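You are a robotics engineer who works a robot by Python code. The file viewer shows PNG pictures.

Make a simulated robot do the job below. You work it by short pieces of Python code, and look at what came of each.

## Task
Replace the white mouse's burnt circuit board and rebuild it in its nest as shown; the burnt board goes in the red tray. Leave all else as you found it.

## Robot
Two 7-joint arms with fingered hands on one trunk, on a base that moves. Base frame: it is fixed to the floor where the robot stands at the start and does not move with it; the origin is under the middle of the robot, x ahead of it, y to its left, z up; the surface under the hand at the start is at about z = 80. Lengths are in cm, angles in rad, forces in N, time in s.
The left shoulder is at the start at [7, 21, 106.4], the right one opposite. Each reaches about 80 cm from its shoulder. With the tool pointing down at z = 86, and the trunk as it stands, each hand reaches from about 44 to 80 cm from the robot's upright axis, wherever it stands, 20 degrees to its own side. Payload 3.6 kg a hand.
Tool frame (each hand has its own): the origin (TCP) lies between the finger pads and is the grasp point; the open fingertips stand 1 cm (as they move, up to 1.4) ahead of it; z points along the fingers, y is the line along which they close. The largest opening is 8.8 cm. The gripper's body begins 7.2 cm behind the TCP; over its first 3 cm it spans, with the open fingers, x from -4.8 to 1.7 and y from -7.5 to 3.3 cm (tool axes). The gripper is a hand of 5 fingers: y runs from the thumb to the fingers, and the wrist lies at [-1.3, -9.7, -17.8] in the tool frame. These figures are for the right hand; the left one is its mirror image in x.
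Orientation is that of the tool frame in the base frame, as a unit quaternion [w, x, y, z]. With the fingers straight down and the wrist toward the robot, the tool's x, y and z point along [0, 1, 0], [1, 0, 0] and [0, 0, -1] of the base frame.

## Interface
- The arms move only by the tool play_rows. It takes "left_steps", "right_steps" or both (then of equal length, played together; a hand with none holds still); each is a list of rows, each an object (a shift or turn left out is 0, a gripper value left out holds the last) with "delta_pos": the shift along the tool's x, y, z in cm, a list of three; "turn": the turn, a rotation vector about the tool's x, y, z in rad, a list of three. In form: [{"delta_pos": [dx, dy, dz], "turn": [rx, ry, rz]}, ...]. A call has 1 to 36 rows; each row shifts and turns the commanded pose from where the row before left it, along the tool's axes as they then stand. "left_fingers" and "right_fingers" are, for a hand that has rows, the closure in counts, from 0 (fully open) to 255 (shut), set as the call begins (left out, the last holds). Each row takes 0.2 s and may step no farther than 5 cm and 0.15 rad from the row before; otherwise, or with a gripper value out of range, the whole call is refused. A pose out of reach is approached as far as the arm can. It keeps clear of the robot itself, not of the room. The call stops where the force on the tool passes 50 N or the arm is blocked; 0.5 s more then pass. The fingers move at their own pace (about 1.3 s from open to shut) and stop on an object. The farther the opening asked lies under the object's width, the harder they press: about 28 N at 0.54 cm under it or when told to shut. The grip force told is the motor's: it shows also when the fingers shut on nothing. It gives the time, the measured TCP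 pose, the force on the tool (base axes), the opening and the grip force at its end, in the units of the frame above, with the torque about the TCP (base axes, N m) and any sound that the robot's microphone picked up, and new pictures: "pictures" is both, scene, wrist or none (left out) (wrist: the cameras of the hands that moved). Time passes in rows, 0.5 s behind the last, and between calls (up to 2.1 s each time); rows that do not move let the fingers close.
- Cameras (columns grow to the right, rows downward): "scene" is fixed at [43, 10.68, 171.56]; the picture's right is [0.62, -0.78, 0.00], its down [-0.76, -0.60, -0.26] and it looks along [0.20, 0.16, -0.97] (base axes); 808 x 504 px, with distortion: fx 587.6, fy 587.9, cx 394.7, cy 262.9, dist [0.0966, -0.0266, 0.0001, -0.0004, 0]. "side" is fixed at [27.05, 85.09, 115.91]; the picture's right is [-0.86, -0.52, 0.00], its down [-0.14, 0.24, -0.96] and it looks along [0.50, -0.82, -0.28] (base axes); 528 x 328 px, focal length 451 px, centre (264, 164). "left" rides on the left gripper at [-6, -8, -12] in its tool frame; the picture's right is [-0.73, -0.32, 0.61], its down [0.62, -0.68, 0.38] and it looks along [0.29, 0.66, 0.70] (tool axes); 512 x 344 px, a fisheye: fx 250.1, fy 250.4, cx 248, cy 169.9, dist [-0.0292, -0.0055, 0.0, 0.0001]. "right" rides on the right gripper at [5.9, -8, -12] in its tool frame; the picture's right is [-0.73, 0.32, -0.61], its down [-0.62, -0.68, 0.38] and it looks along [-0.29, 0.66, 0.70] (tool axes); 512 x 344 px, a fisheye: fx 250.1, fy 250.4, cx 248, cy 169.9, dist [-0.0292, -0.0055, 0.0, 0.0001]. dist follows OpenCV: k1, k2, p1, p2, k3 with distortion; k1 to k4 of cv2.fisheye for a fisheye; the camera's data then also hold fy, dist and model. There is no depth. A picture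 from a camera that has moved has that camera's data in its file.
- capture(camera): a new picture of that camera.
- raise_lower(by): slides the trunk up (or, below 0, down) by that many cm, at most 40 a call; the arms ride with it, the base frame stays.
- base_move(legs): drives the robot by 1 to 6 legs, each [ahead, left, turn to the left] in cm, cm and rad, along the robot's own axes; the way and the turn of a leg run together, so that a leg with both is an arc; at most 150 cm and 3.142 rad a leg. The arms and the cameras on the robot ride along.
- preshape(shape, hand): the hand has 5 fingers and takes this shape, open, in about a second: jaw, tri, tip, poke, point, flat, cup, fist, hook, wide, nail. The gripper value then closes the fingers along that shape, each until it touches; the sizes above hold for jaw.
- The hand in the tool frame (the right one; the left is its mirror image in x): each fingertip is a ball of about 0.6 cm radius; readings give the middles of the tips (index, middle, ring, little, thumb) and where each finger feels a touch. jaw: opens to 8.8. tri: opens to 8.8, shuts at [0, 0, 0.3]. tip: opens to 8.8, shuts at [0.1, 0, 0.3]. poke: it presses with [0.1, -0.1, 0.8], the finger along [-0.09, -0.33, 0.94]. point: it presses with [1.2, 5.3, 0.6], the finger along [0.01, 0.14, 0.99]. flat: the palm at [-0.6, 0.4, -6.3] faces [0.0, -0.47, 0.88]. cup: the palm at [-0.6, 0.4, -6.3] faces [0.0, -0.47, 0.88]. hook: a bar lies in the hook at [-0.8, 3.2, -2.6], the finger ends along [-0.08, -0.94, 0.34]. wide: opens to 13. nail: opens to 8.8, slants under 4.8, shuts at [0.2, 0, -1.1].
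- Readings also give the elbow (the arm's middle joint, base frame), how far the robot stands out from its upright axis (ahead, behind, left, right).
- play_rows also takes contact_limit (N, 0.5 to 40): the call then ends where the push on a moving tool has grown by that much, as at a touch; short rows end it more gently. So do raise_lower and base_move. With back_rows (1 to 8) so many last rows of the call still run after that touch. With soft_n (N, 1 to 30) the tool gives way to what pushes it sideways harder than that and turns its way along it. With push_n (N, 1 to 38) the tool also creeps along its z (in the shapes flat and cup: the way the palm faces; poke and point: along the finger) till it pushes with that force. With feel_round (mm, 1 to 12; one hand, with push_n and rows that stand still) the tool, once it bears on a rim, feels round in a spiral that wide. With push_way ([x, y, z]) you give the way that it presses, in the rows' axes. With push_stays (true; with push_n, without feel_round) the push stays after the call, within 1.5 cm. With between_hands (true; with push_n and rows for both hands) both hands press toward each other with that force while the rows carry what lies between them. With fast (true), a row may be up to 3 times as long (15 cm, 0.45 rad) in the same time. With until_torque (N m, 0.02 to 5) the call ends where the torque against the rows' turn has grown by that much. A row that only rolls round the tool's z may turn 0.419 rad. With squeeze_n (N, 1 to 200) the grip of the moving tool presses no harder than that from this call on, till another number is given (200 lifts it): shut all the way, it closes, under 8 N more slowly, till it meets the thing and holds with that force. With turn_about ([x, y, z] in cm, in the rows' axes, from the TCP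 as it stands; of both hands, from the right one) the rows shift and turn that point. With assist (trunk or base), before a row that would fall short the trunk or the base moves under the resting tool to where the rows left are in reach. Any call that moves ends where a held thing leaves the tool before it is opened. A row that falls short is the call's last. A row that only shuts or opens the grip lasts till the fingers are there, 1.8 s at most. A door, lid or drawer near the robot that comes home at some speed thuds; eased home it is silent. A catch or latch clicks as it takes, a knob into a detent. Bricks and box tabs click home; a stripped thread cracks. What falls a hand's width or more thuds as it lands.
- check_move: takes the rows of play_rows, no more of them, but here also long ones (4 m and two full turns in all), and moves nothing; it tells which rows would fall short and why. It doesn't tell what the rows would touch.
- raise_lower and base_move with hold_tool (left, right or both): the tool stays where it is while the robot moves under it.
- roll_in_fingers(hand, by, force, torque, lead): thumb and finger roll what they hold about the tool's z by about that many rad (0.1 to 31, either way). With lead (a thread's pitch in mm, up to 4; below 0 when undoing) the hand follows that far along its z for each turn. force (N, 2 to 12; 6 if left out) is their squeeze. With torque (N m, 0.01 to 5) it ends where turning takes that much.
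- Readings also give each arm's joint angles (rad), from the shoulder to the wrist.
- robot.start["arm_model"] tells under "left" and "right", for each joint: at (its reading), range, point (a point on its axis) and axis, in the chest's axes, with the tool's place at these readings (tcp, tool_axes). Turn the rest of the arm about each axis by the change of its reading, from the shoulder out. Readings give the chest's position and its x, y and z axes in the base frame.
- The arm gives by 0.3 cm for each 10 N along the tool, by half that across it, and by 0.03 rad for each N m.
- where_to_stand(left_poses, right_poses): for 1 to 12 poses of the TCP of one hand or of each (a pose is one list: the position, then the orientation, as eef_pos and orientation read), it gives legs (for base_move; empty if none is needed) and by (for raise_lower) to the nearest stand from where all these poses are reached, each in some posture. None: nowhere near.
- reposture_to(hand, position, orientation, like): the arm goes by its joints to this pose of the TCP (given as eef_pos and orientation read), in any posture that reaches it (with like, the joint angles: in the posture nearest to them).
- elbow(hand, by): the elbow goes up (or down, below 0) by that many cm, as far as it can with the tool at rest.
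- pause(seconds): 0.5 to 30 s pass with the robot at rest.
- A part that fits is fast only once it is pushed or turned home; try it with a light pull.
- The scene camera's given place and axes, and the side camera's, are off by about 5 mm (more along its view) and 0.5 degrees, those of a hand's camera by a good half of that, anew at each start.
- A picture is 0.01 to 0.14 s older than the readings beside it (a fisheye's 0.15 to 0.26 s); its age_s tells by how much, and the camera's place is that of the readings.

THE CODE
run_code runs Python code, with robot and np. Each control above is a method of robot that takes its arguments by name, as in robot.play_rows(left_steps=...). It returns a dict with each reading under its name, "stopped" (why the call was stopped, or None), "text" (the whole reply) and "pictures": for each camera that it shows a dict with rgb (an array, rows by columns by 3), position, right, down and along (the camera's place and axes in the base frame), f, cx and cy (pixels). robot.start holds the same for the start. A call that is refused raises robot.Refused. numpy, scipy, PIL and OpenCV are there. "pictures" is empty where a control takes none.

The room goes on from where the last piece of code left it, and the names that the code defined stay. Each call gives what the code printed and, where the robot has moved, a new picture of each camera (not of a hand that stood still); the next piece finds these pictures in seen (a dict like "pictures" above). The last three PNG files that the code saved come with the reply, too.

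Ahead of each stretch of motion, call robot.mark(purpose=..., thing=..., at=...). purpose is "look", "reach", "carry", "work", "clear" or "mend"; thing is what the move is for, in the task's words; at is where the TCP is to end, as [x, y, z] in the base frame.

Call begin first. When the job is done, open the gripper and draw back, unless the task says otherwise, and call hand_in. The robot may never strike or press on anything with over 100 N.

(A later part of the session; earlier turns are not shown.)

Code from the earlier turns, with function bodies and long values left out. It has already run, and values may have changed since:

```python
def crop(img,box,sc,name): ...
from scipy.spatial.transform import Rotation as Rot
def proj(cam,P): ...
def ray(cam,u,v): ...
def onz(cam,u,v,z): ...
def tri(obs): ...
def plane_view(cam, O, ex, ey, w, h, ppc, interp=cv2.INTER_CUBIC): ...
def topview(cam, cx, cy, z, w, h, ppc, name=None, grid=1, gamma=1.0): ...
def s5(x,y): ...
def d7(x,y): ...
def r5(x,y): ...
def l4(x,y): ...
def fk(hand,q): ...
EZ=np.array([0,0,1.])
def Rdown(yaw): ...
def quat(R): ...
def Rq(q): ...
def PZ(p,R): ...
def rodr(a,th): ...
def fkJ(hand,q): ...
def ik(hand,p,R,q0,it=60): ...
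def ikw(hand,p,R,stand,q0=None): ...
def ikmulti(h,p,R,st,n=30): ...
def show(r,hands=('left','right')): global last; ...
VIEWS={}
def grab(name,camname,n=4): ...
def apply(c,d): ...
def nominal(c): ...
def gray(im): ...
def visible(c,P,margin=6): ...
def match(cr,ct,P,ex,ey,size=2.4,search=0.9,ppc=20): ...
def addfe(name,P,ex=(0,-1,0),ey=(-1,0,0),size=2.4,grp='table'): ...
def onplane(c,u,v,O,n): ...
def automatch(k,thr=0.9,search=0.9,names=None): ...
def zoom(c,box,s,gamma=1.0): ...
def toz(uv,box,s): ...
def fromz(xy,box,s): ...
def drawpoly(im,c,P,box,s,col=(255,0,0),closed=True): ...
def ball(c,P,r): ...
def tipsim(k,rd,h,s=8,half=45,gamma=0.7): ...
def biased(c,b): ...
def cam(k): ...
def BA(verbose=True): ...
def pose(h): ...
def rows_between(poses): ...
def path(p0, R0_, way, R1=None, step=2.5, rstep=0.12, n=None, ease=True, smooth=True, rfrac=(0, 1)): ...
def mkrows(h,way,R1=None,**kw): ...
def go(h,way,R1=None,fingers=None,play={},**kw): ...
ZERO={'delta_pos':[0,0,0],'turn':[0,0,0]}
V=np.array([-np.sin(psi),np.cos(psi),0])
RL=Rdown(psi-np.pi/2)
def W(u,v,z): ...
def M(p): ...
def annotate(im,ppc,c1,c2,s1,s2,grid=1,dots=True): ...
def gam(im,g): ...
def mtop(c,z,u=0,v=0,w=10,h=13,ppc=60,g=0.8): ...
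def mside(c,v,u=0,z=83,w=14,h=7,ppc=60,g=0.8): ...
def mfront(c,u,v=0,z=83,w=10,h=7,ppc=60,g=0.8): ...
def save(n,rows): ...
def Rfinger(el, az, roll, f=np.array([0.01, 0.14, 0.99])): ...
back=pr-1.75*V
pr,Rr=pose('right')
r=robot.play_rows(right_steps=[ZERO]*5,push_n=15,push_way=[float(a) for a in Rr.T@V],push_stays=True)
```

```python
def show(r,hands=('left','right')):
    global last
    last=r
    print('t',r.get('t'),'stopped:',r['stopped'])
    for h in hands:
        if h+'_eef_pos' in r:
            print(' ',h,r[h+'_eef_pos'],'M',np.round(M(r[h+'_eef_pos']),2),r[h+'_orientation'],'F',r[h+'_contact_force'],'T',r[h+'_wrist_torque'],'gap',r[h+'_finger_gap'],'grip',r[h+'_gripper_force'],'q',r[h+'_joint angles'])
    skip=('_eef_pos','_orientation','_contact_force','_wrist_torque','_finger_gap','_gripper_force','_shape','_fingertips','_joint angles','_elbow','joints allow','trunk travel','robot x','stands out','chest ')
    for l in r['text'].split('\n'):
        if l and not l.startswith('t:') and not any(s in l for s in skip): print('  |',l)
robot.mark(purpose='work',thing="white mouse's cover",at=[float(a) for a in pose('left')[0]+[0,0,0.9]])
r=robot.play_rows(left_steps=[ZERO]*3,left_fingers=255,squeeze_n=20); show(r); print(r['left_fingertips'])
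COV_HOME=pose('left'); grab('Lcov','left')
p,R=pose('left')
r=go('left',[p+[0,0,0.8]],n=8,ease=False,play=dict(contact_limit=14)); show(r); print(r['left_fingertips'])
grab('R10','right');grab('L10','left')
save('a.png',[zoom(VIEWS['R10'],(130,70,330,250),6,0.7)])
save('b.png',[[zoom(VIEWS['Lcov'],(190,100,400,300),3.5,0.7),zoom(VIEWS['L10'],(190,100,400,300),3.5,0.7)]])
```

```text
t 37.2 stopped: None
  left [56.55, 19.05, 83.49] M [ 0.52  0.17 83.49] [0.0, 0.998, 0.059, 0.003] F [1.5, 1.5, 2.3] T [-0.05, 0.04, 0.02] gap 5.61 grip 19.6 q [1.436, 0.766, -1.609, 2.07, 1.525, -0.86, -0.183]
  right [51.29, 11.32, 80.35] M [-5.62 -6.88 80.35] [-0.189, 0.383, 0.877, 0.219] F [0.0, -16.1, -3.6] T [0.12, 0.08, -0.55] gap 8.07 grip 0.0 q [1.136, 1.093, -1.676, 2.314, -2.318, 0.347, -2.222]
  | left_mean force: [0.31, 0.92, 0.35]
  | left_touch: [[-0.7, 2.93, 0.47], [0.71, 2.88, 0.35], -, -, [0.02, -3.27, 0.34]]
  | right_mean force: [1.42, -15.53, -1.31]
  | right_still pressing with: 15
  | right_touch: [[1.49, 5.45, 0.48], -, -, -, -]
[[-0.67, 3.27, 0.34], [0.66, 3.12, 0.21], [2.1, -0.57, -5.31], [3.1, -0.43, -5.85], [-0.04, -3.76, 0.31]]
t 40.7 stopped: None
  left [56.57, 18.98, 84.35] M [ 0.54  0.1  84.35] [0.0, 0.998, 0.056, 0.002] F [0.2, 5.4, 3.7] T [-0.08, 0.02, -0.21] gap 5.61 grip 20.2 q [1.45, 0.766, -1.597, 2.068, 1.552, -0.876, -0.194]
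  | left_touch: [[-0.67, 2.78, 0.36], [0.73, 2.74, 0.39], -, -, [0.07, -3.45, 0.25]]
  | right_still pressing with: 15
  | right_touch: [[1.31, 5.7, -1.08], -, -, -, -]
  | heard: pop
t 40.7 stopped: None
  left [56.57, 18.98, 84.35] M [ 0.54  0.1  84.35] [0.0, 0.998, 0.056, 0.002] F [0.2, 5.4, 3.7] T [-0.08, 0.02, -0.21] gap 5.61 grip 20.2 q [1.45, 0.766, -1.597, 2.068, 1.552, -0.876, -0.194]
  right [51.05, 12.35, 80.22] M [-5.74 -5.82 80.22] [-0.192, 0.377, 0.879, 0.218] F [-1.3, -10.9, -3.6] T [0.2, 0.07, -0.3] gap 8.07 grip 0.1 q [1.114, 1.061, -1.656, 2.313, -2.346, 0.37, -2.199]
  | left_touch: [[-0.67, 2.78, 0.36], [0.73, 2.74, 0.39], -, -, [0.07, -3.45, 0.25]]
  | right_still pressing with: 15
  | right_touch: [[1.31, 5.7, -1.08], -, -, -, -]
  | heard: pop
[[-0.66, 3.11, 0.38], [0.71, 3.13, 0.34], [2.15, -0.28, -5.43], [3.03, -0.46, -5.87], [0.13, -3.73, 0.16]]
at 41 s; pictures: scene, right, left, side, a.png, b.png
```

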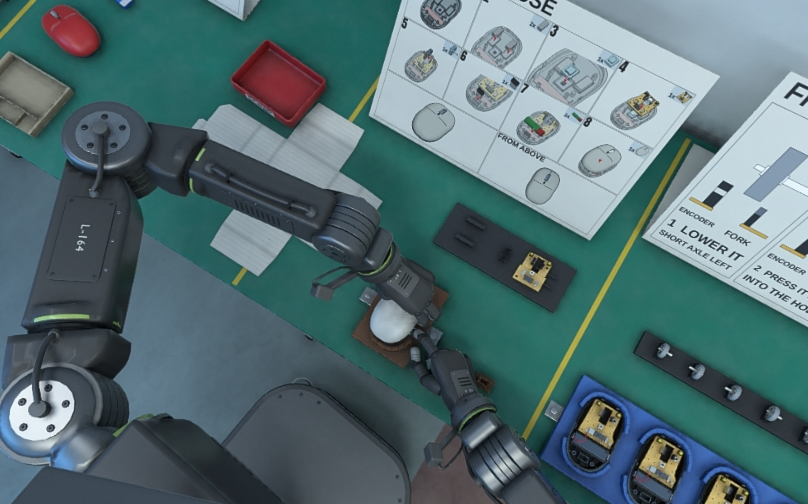

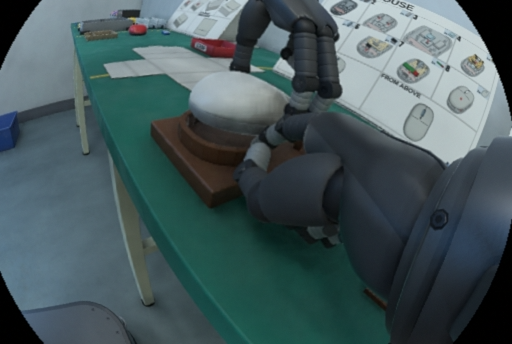

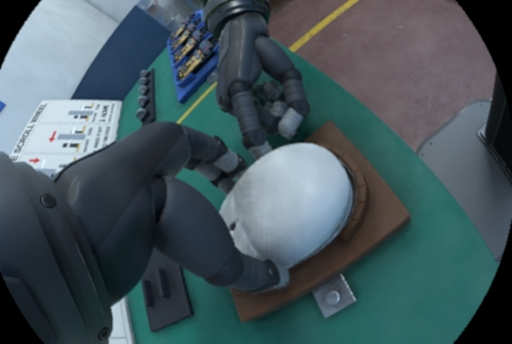

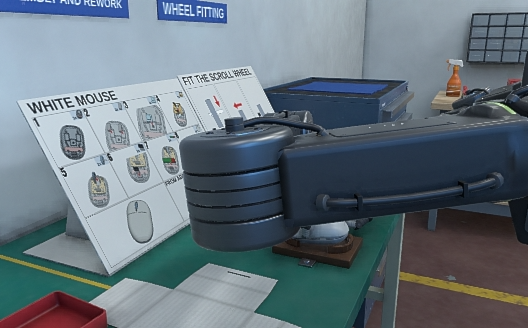

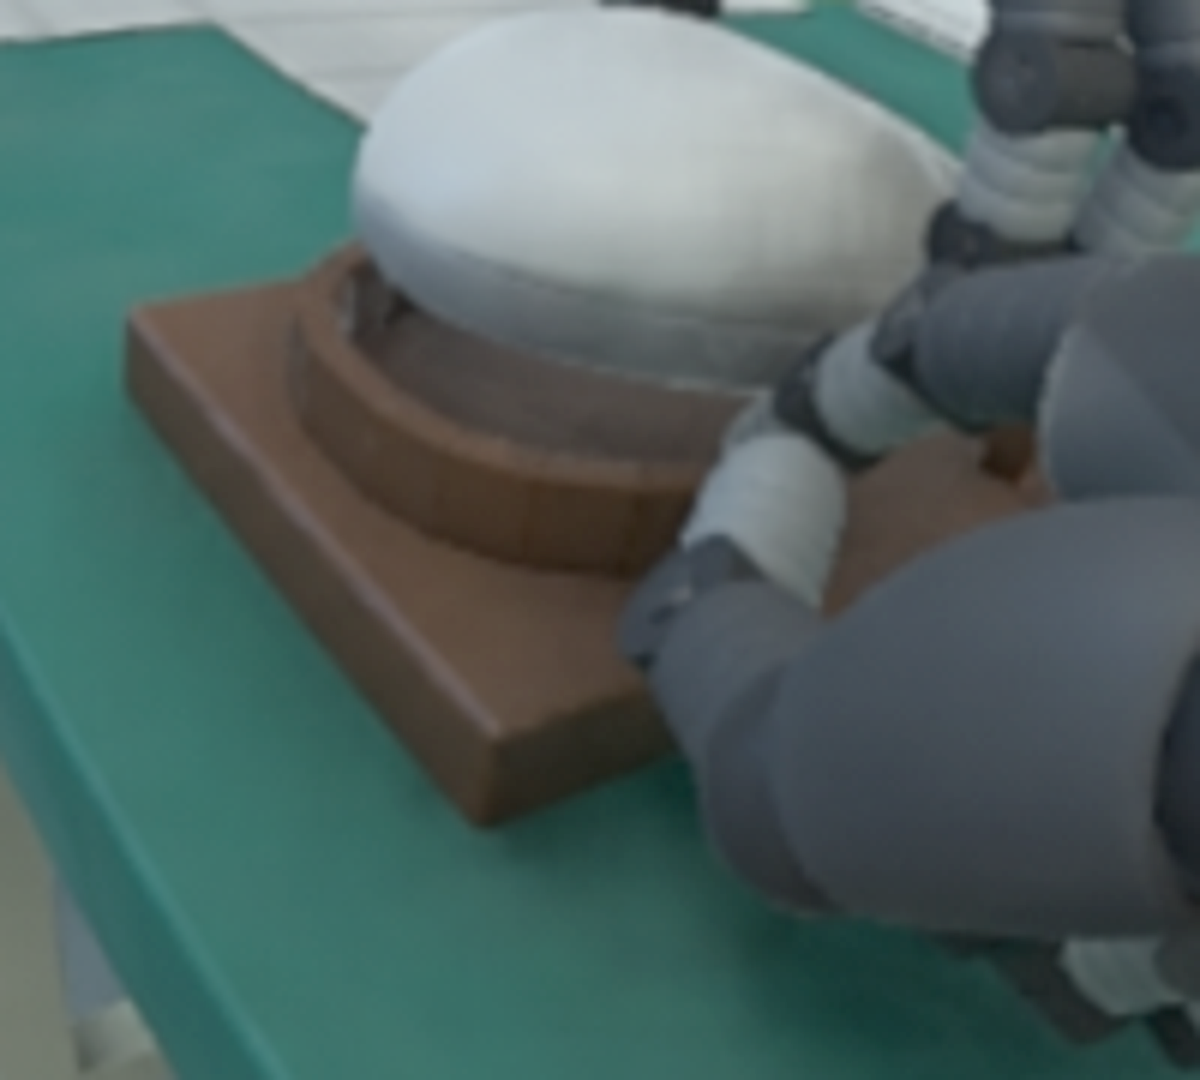

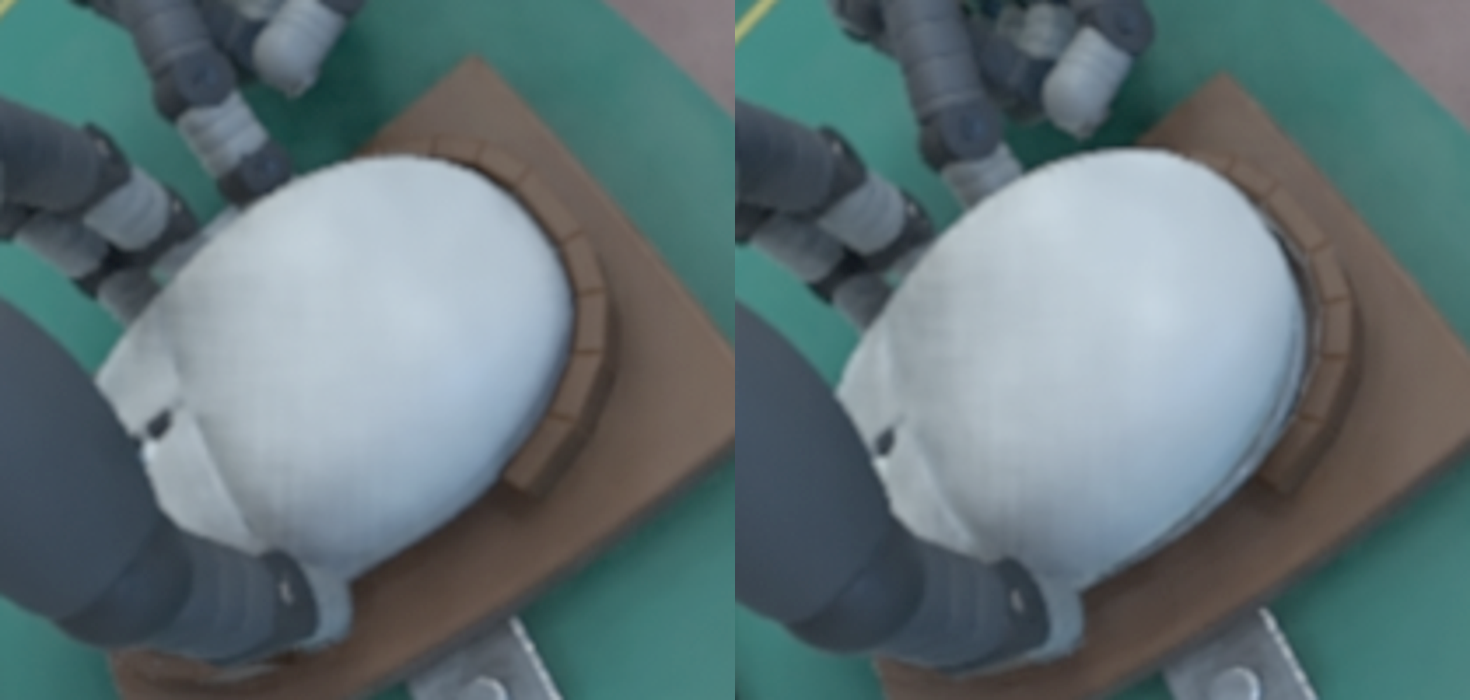

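```python
pr,Rr=pose('right')
robot.mark(purpose='clear',thing="white mouse's base",at=[float(a) for a in pr-2.0*V])
r=go('right',[pr-2.3*V+0.1*EZ],n=14,ease=False); show(r)
grab('R11','right');grab('L11','left');grab('D11','side')
save('a.png',[zoom(VIEWS['R11'],(130,50,330,230),6,0.7)])
save('b.png',[[zoom(VIEWS['Lcov'],(190,100,400,300),3.5,0.7),zoom(VIEWS['L11'],(190,100,400,300),3.5,0.7)]])
save('c.png',[zoom(VIEWS['D11'],(260,210,380,280),10,0.8)])
```

```text
t 43.9 stopped: None
  right [51.45, 10.58, 80.45] M [-5.55 -7.63 80.45] [-0.19, 0.374, 0.882, 0.216] F [-0.9, 0.6, 0.5] T [0.0, -0.03, 0.02] gap 8.07 grip 0.2 q [1.204, 1.115, -1.74, 2.306, -2.21, 0.304, -2.328]
  | left_touch: [[-0.78, 2.96, 0.4], [0.84, 2.78, 0.45], -, -, [-0.04, -3.43, 0.3]]
t 43.9 stopped: None
  left [56.64, 19.05, 84.22] M [ 0.61  0.16 84.22] [0.0, 0.998, 0.059, 0.003] F [-0.2, 0.0, -1.0] T [0.0, 0.0, -0.01] gap 5.71 grip 19.8 q [1.449, 0.764, -1.599, 2.07, 1.539, -0.873, -0.18]
  right [51.45, 10.58, 80.45] M [-5.55 -7.63 80.45] [-0.19, 0.374, 0.882, 0.216] F [-0.9, 0.6, 0.5] T [0.0, -0.03, 0.02] gap 8.07 grip 0.2 q [1.204, 1.115, -1.74, 2.306, -2.21, 0.304, -2.328]
  | left_touch: [[-0.78, 2.96, 0.4], [0.84, 2.78, 0.45], -, -, [-0.04, -3.43, 0.3]]
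at 44 s; pictures: scene, right, side, a.png, b.png, c.png
```

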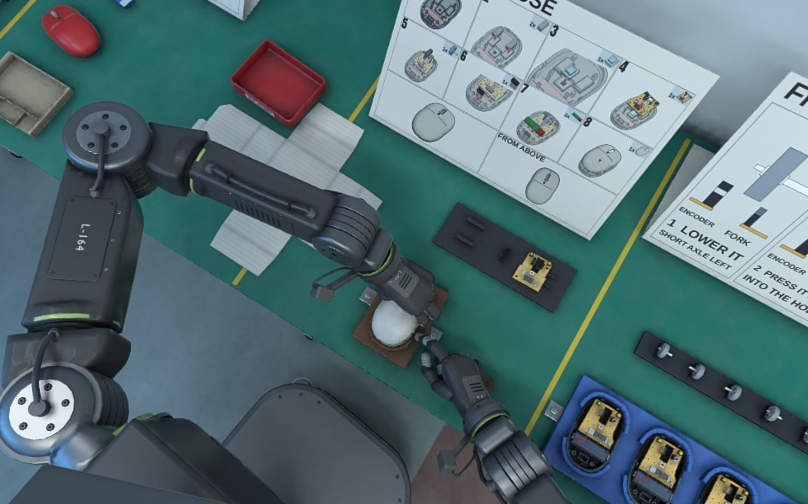

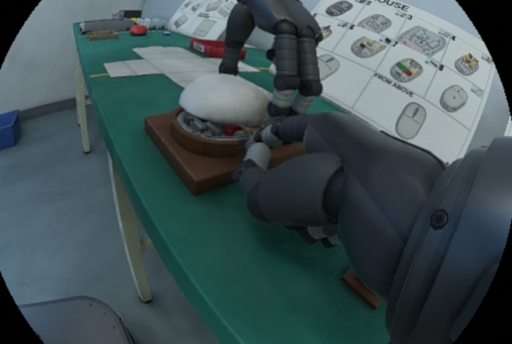

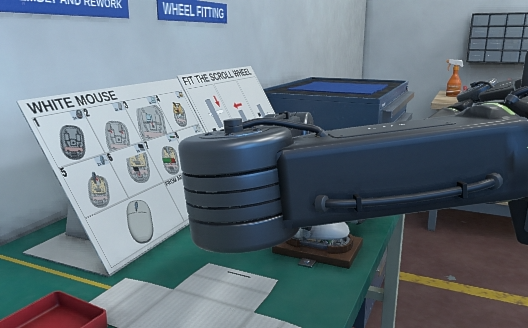

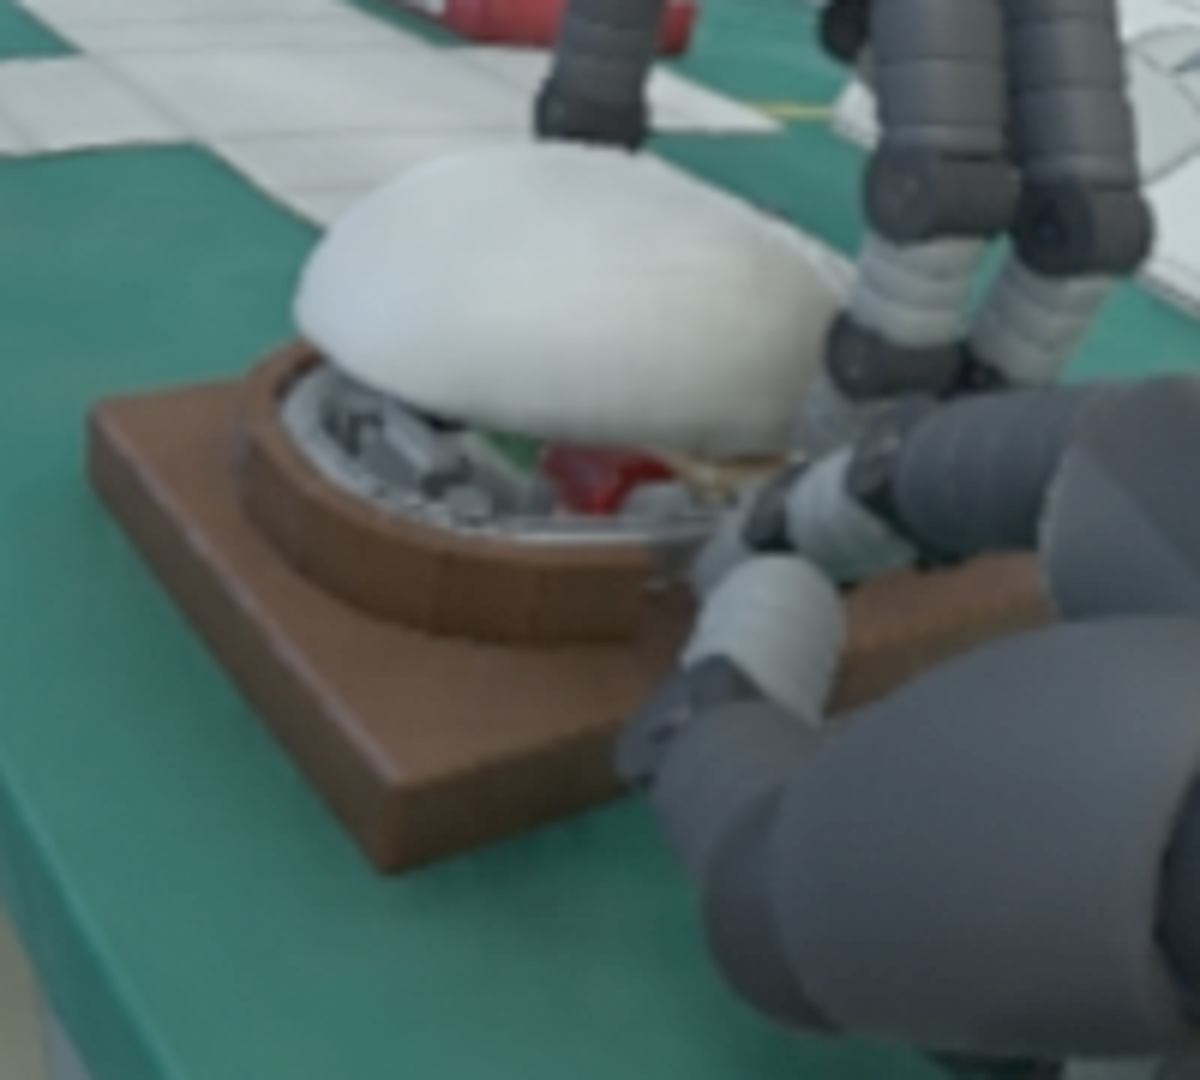

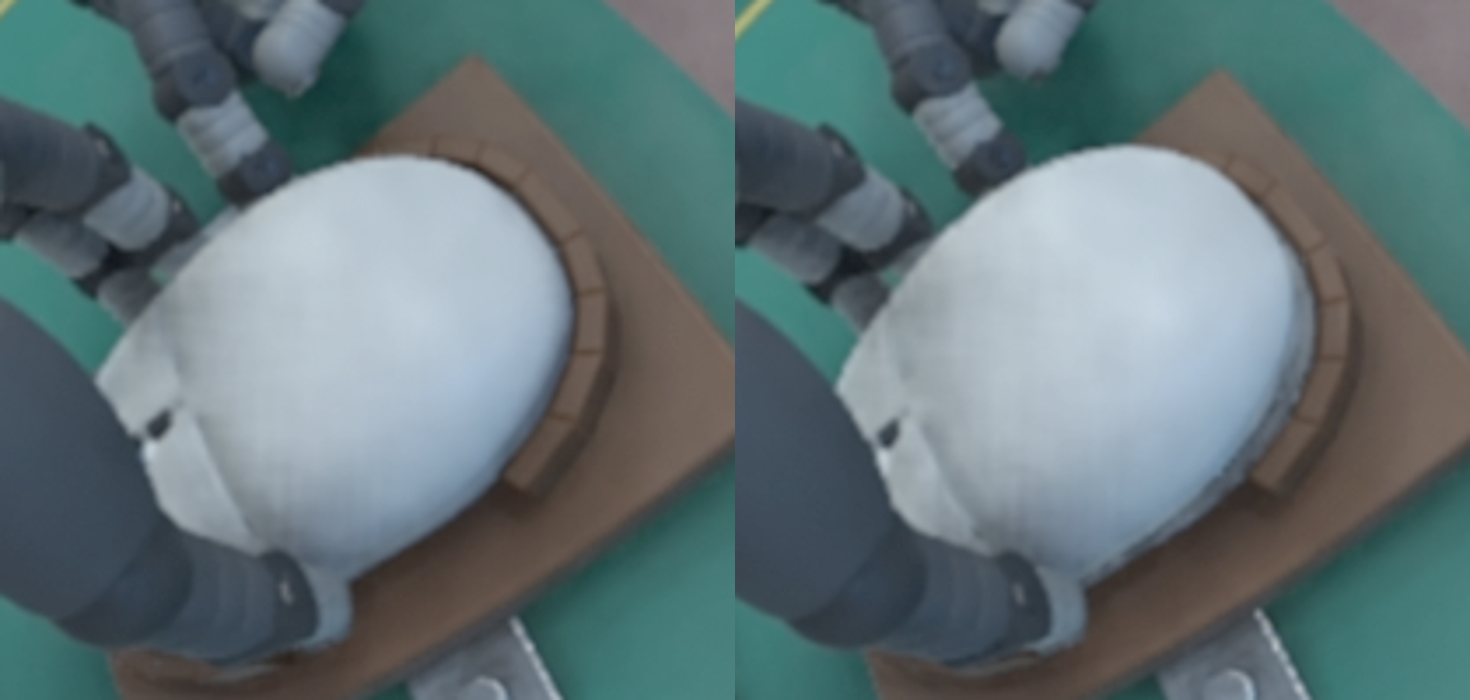

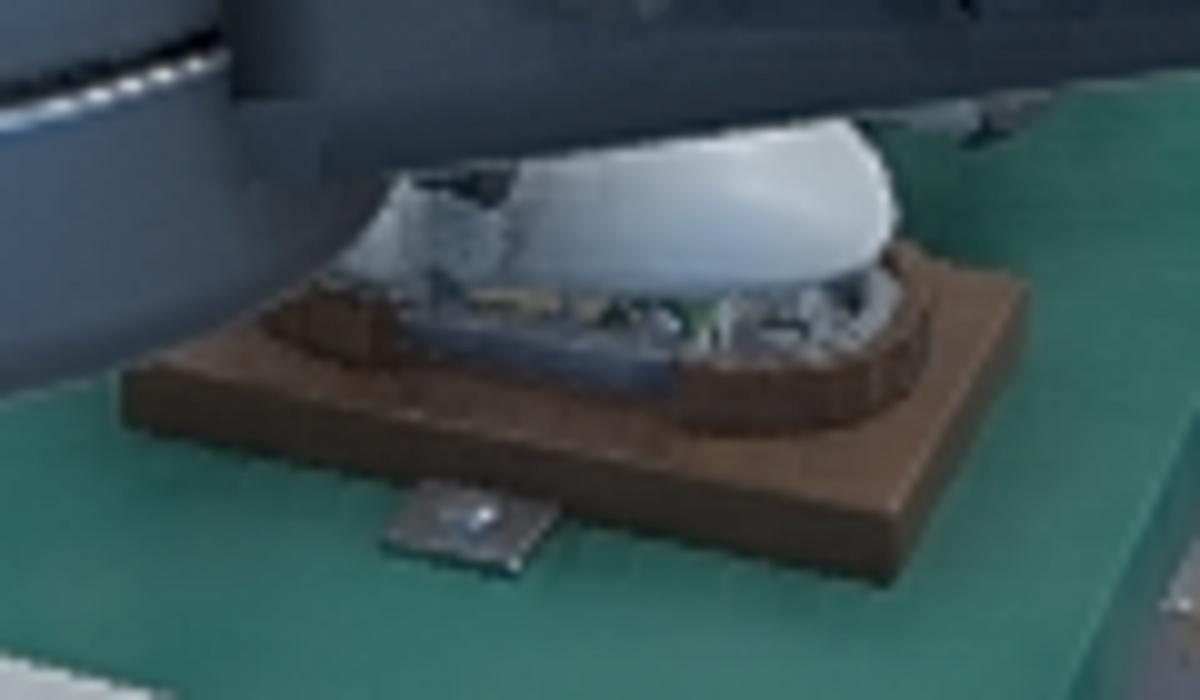

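```python
p,R=pose('left')
park=W(13.0,8.0,81.15)
robot.mark(purpose='carry',thing="white mouse's cover",at=[float(a) for a in park])
Rlev=Rot.from_rotvec(-0.09*V).as_matrix()@RL
ps=path(p,R,[p+[0,0,1.5]],n=3,ease=False)
ps+=path(ps[-1][0],R,[p+[0,0,5.5],park+[0,0,7],park+[0,0,1.6]],Rlev,step=2.4,rfrac=(0.2,0.9))[1:]
r=robot.play_rows(left_steps=rows_between(ps)); show(r,('left',))
grab('S12','scene');grab('R12','right');grab('L12','left');grab('D12','side')
save('a.png',[[mtop(cam('S12'),82.6,w=9,h=13,ppc=80),mtop(cam('R12'),82.6,w=9,h=13,ppc=80)]])
save('b.png',[zoom(VIEWS['R12'],(130,40,330,220),6,0.7)])
save('c.png',[zoom(VIEWS['D12'],(170,200,380,300),7,0.8)])
```

```text
t 47.4 stopped: None
  left [68.09, 28.27, 82.61] M [13.08  7.94 82.61] [-0.004, 0.997, 0.06, 0.044] F [-0.4, 0.9, -0.4] T [-0.03, 0.01, -0.03] gap 5.67 grip 20.1 q [1.379, 0.827, -1.501, 1.672, 1.787, -0.949, -0.757]
  | left_touch: [[-0.81, 2.93, 0.4], [0.74, 2.88, 0.4], -, -, [-0.04, -3.36, 0.31]]
at 47 s; pictures: scene, left, side, a.png, b.png, c.png
```

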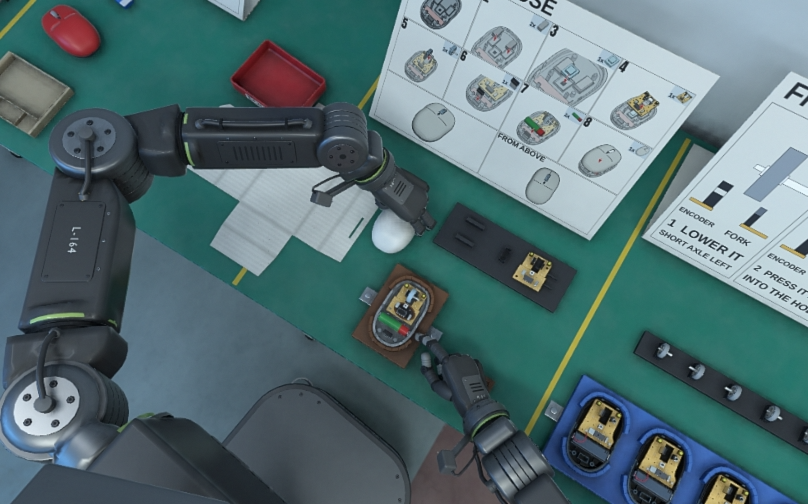

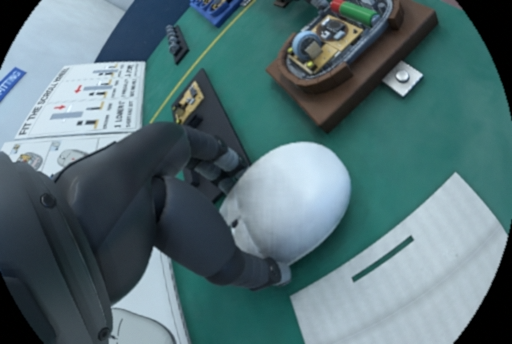

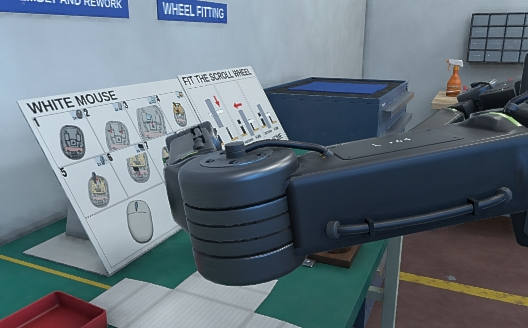

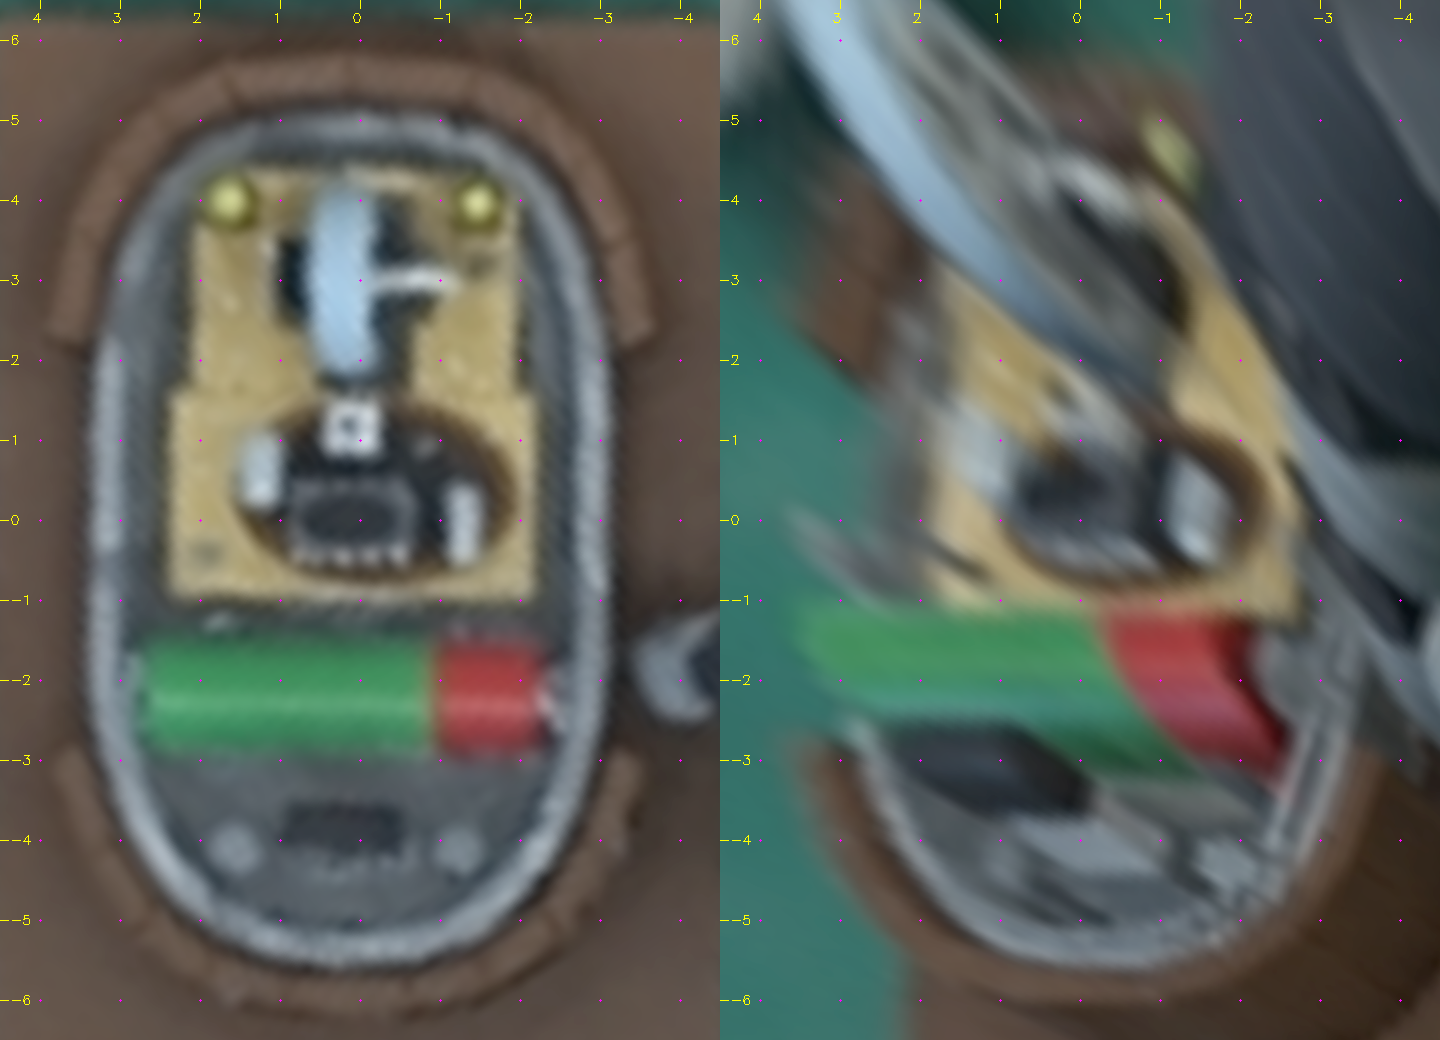

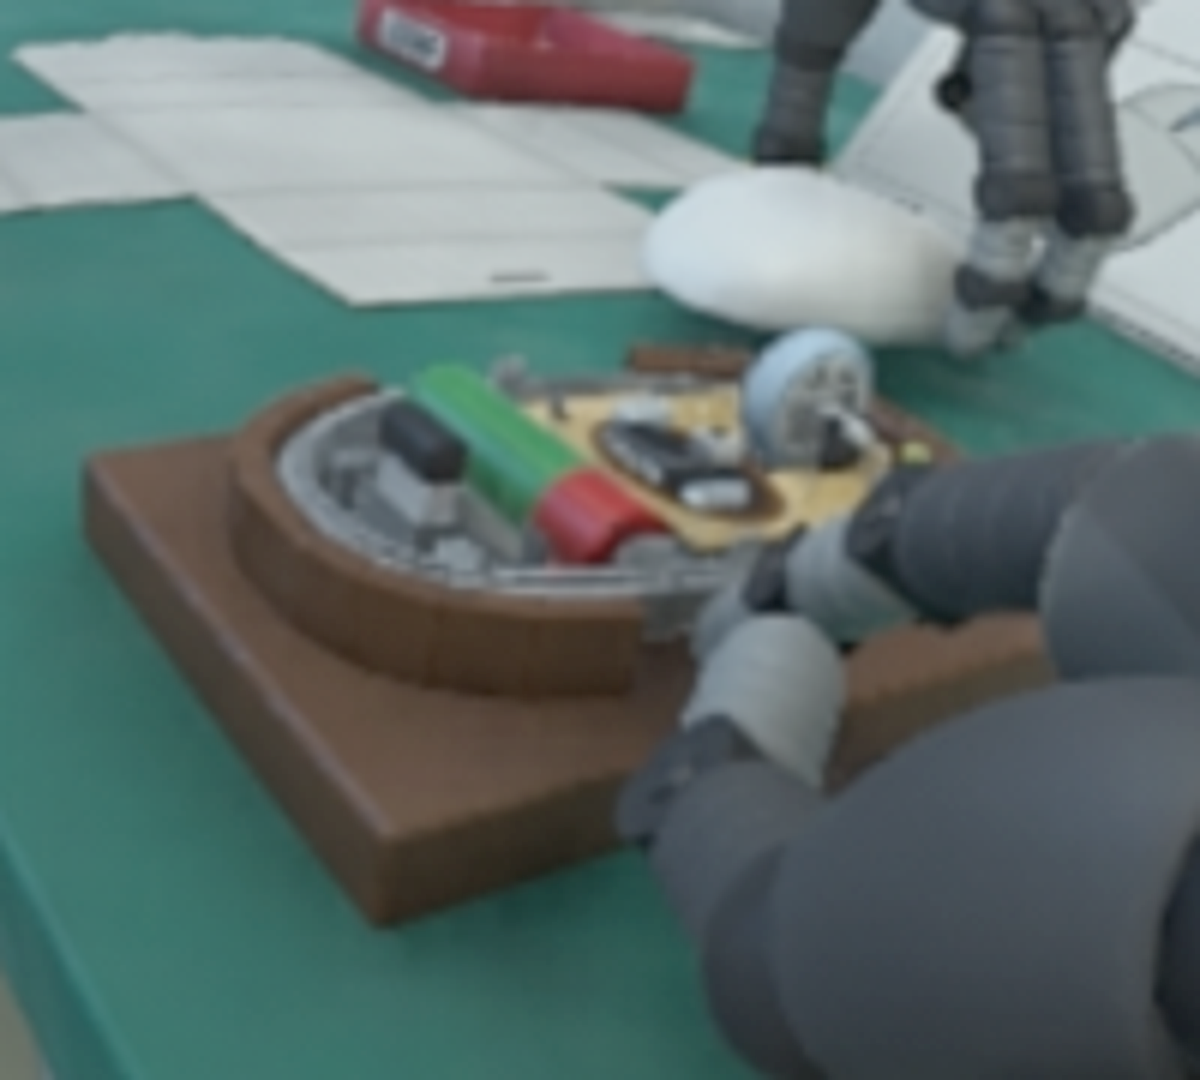

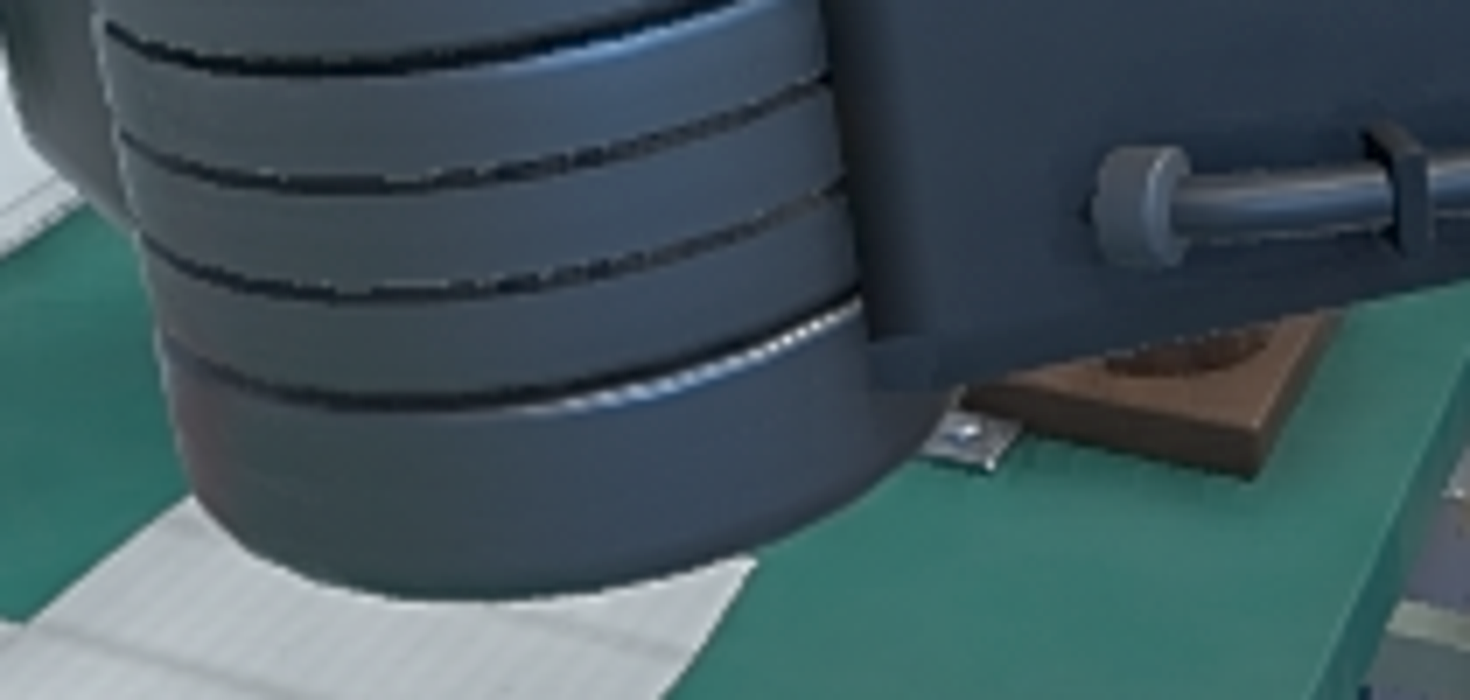

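```python
p,R=pose('left')
r=go('left',[p+[0,0,-1.0],p+[0,0,-1.75]],n=8,ease=False,play=dict(contact_limit=3)); print(r['left_fingertips'])
grab('L13','left');grab('R13','right')
save('a.png',[zoom(VIEWS['L13'],(230,0,460,140),6,0.7)])
save('b.png',[zoom(VIEWS['R13'],(210,50,330,130),10,0.7)])
```

```text
t 49.8 stopped: stopped in row 8 (left hand): the force on the tool changed by as much as was asked; the commanded pose now lies on the row's line, as far along as the tool got
  left [68.01, 28.2, 81.19] M [13.    7.88 81.19] [-0.004, 0.997, 0.06, 0.046] F [-0.4, -0.1, 0.7] T [-0.02, -0.01, -0.02] gap 5.67 grip 20.0 q [1.361, 0.82, -1.527, 1.66, 1.778, -0.913, -0.775]
  | left_touch: [[-0.83, 2.88, 0.44], [0.73, 2.95, 0.43], -, -, [-0.09, -3.4, 0.31]]
  | stopped in row 8 (left hand): the force on the tool changed by as much as was asked; the commanded pose now lies on the row's line, as far along as the tool got
[[-0.71, 3.18, 0.43], [0.67, 3.18, 0.44], [2.15, -0.28, -5.43], [3.03, -0.46, -5.87], [-0.07, -3.72, 0.34]]
at 50 s; pictures: scene, left, side, a.png, b.png
```

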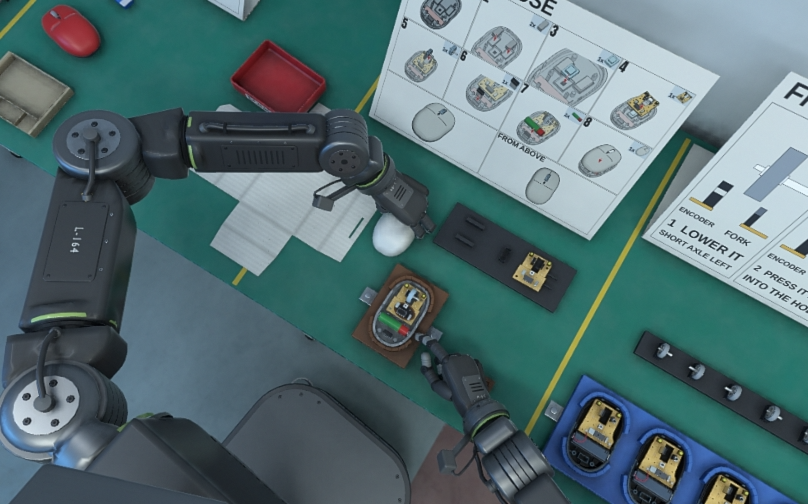

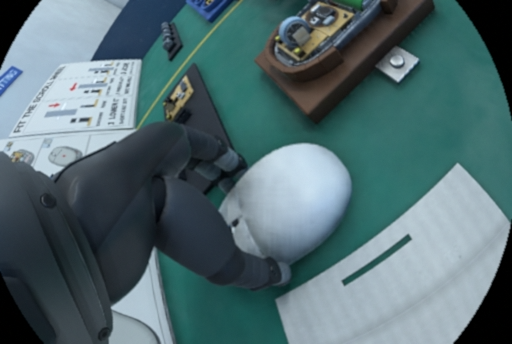

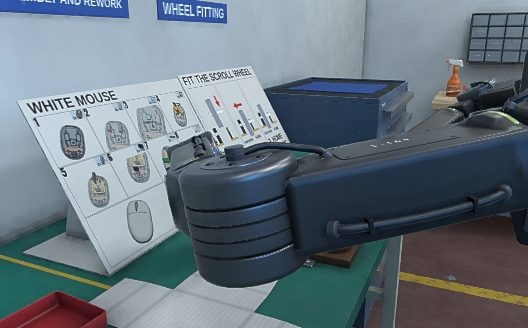

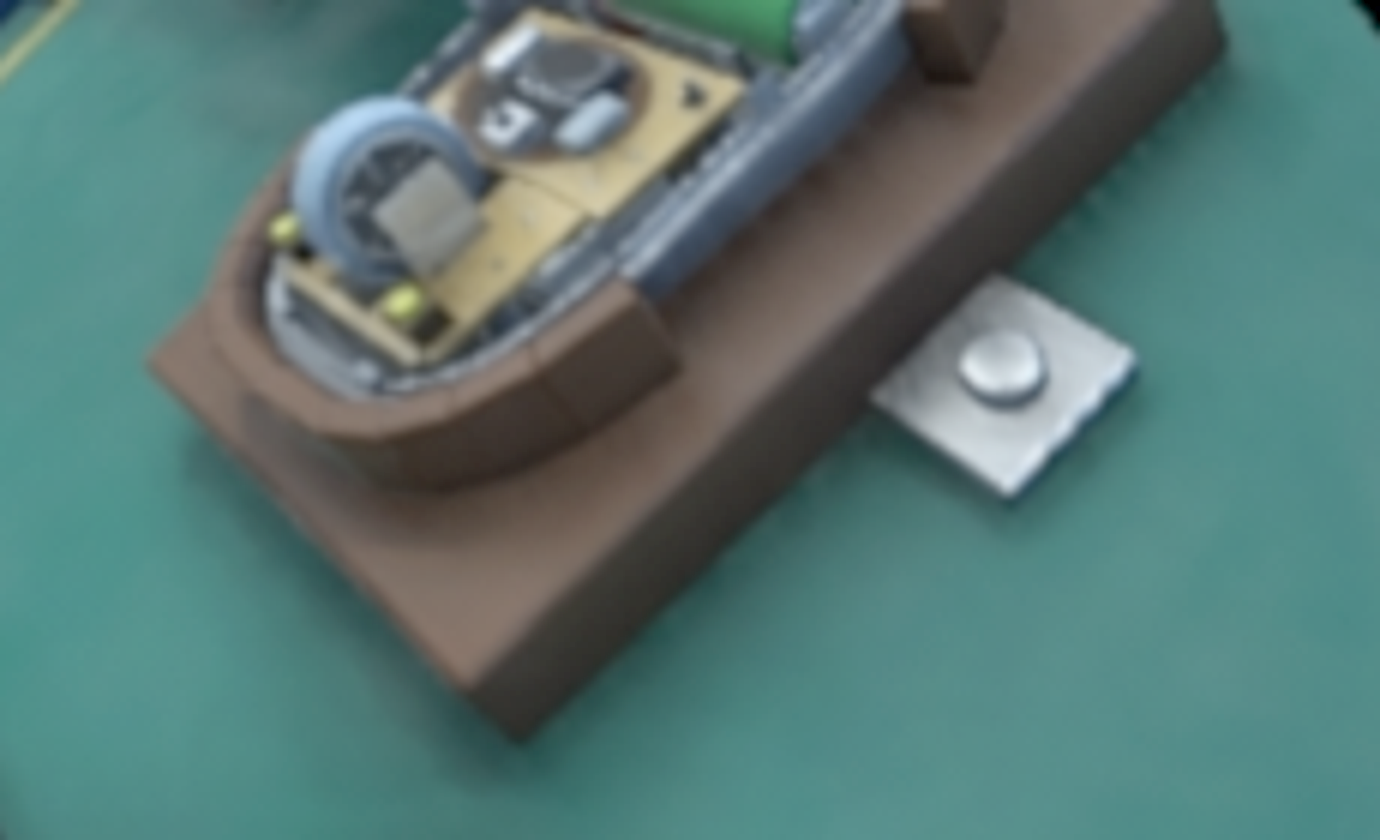

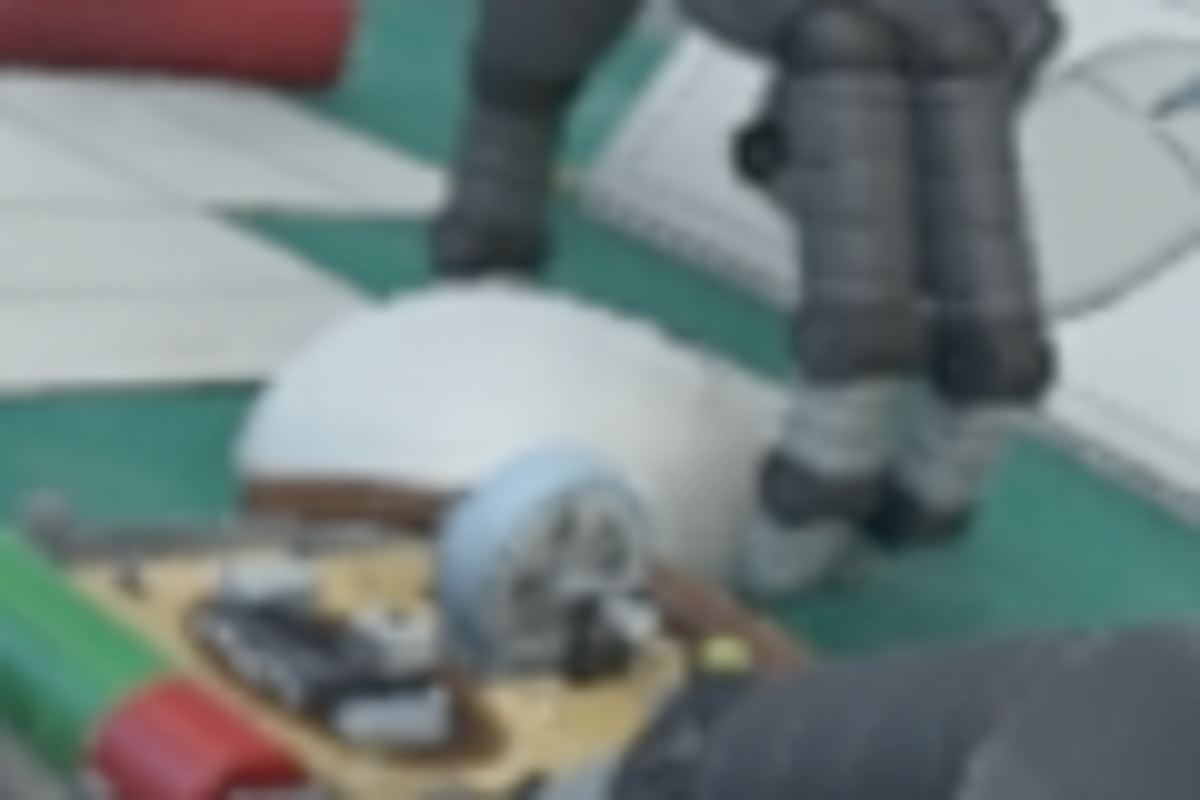

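```python
print([automatch(k,0.88) for k in('L12','L13','R12')]); BA()
bL=(250,0,420,110);bR=(170,70,300,150);bS=(365,275,435,345)
save('a.png',[zoom(VIEWS['L12'],bL,8,0.7)])
save('b.png',[zoom(VIEWS['R12'],bR,11,0.7)])
save('c.png',[zoom(VIEWS['S12'],bS,14,0.7)])
```

```text
[8, 8, 23]
scene [ 0.12  0.34 -0.02] [-0.0009  0.0053 -0.0031]
side [-0.06  0.12 -0.62] [ 0.0009  0.0026 -0.0015]
left [-0.04 -0.06  0.28] [ 0.0035  0.0052 -0.0016]
right [0.24 0.2  0.55] [-0.0042 -0.0043  0.0014]
bias R [ 0.103 -0.118  0.035  0.     0.002  0.001]
S0 43 med 0.09 max 1.41 
D0 29 med 0.06 max 0.91 
R0 7 med 0.15 max 0.83 [0.021 0.071 0.007 0.001 0.    0.001]
L0 24 med 0.13 max 0.47 [-0.021 -0.022  0.03   0.005  0.002  0.   ]
L1 9 med 0.15 max 0.27 [-0.069  0.007  0.026  0.     0.001  0.   ]
R1 15 med 0.09 max 0.23 [-0.043 -0.062  0.024 -0.    -0.001 -0.   ]
L2 5 med 0.12 max 0.31 [ 0.063  0.071  0.025  0.001 -0.001  0.001]
R5 18 med 0.03 max 0.43 [ 0.001 -0.064 -0.024 -0.001 -0.001 -0.   ]
L5 5 med 0.25 max 4.16 [ 0.04  -0.025 -0.012 -0.     0.001 -0.001]
R6 23 med 0.06 max 0.53 [ 0.084  0.053 -0.037 -0.     0.002 -0.   ]
L6 3 med 0.14 max 0.16 [-0.054 -0.048 -0.022 -0.     0.    -0.   ]
R12 23 med 0.07 max 0.60 [-0.059 -0.002  0.031  0.001 -0.001  0.   ]
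L12 8 med 0.16 max 0.64 [-0.005  0.008  0.074 -0.001 -0.    -0.   ]
L13 8 med 0.34 max 0.84 [ 0.027 -0.005 -0.093  0.     0.001  0.   ]
left 4 med 0.54 max 0.64 
right 4 med 0.66 max 1.36
at 50 s; pictures: a.png, b.png, c.png
```

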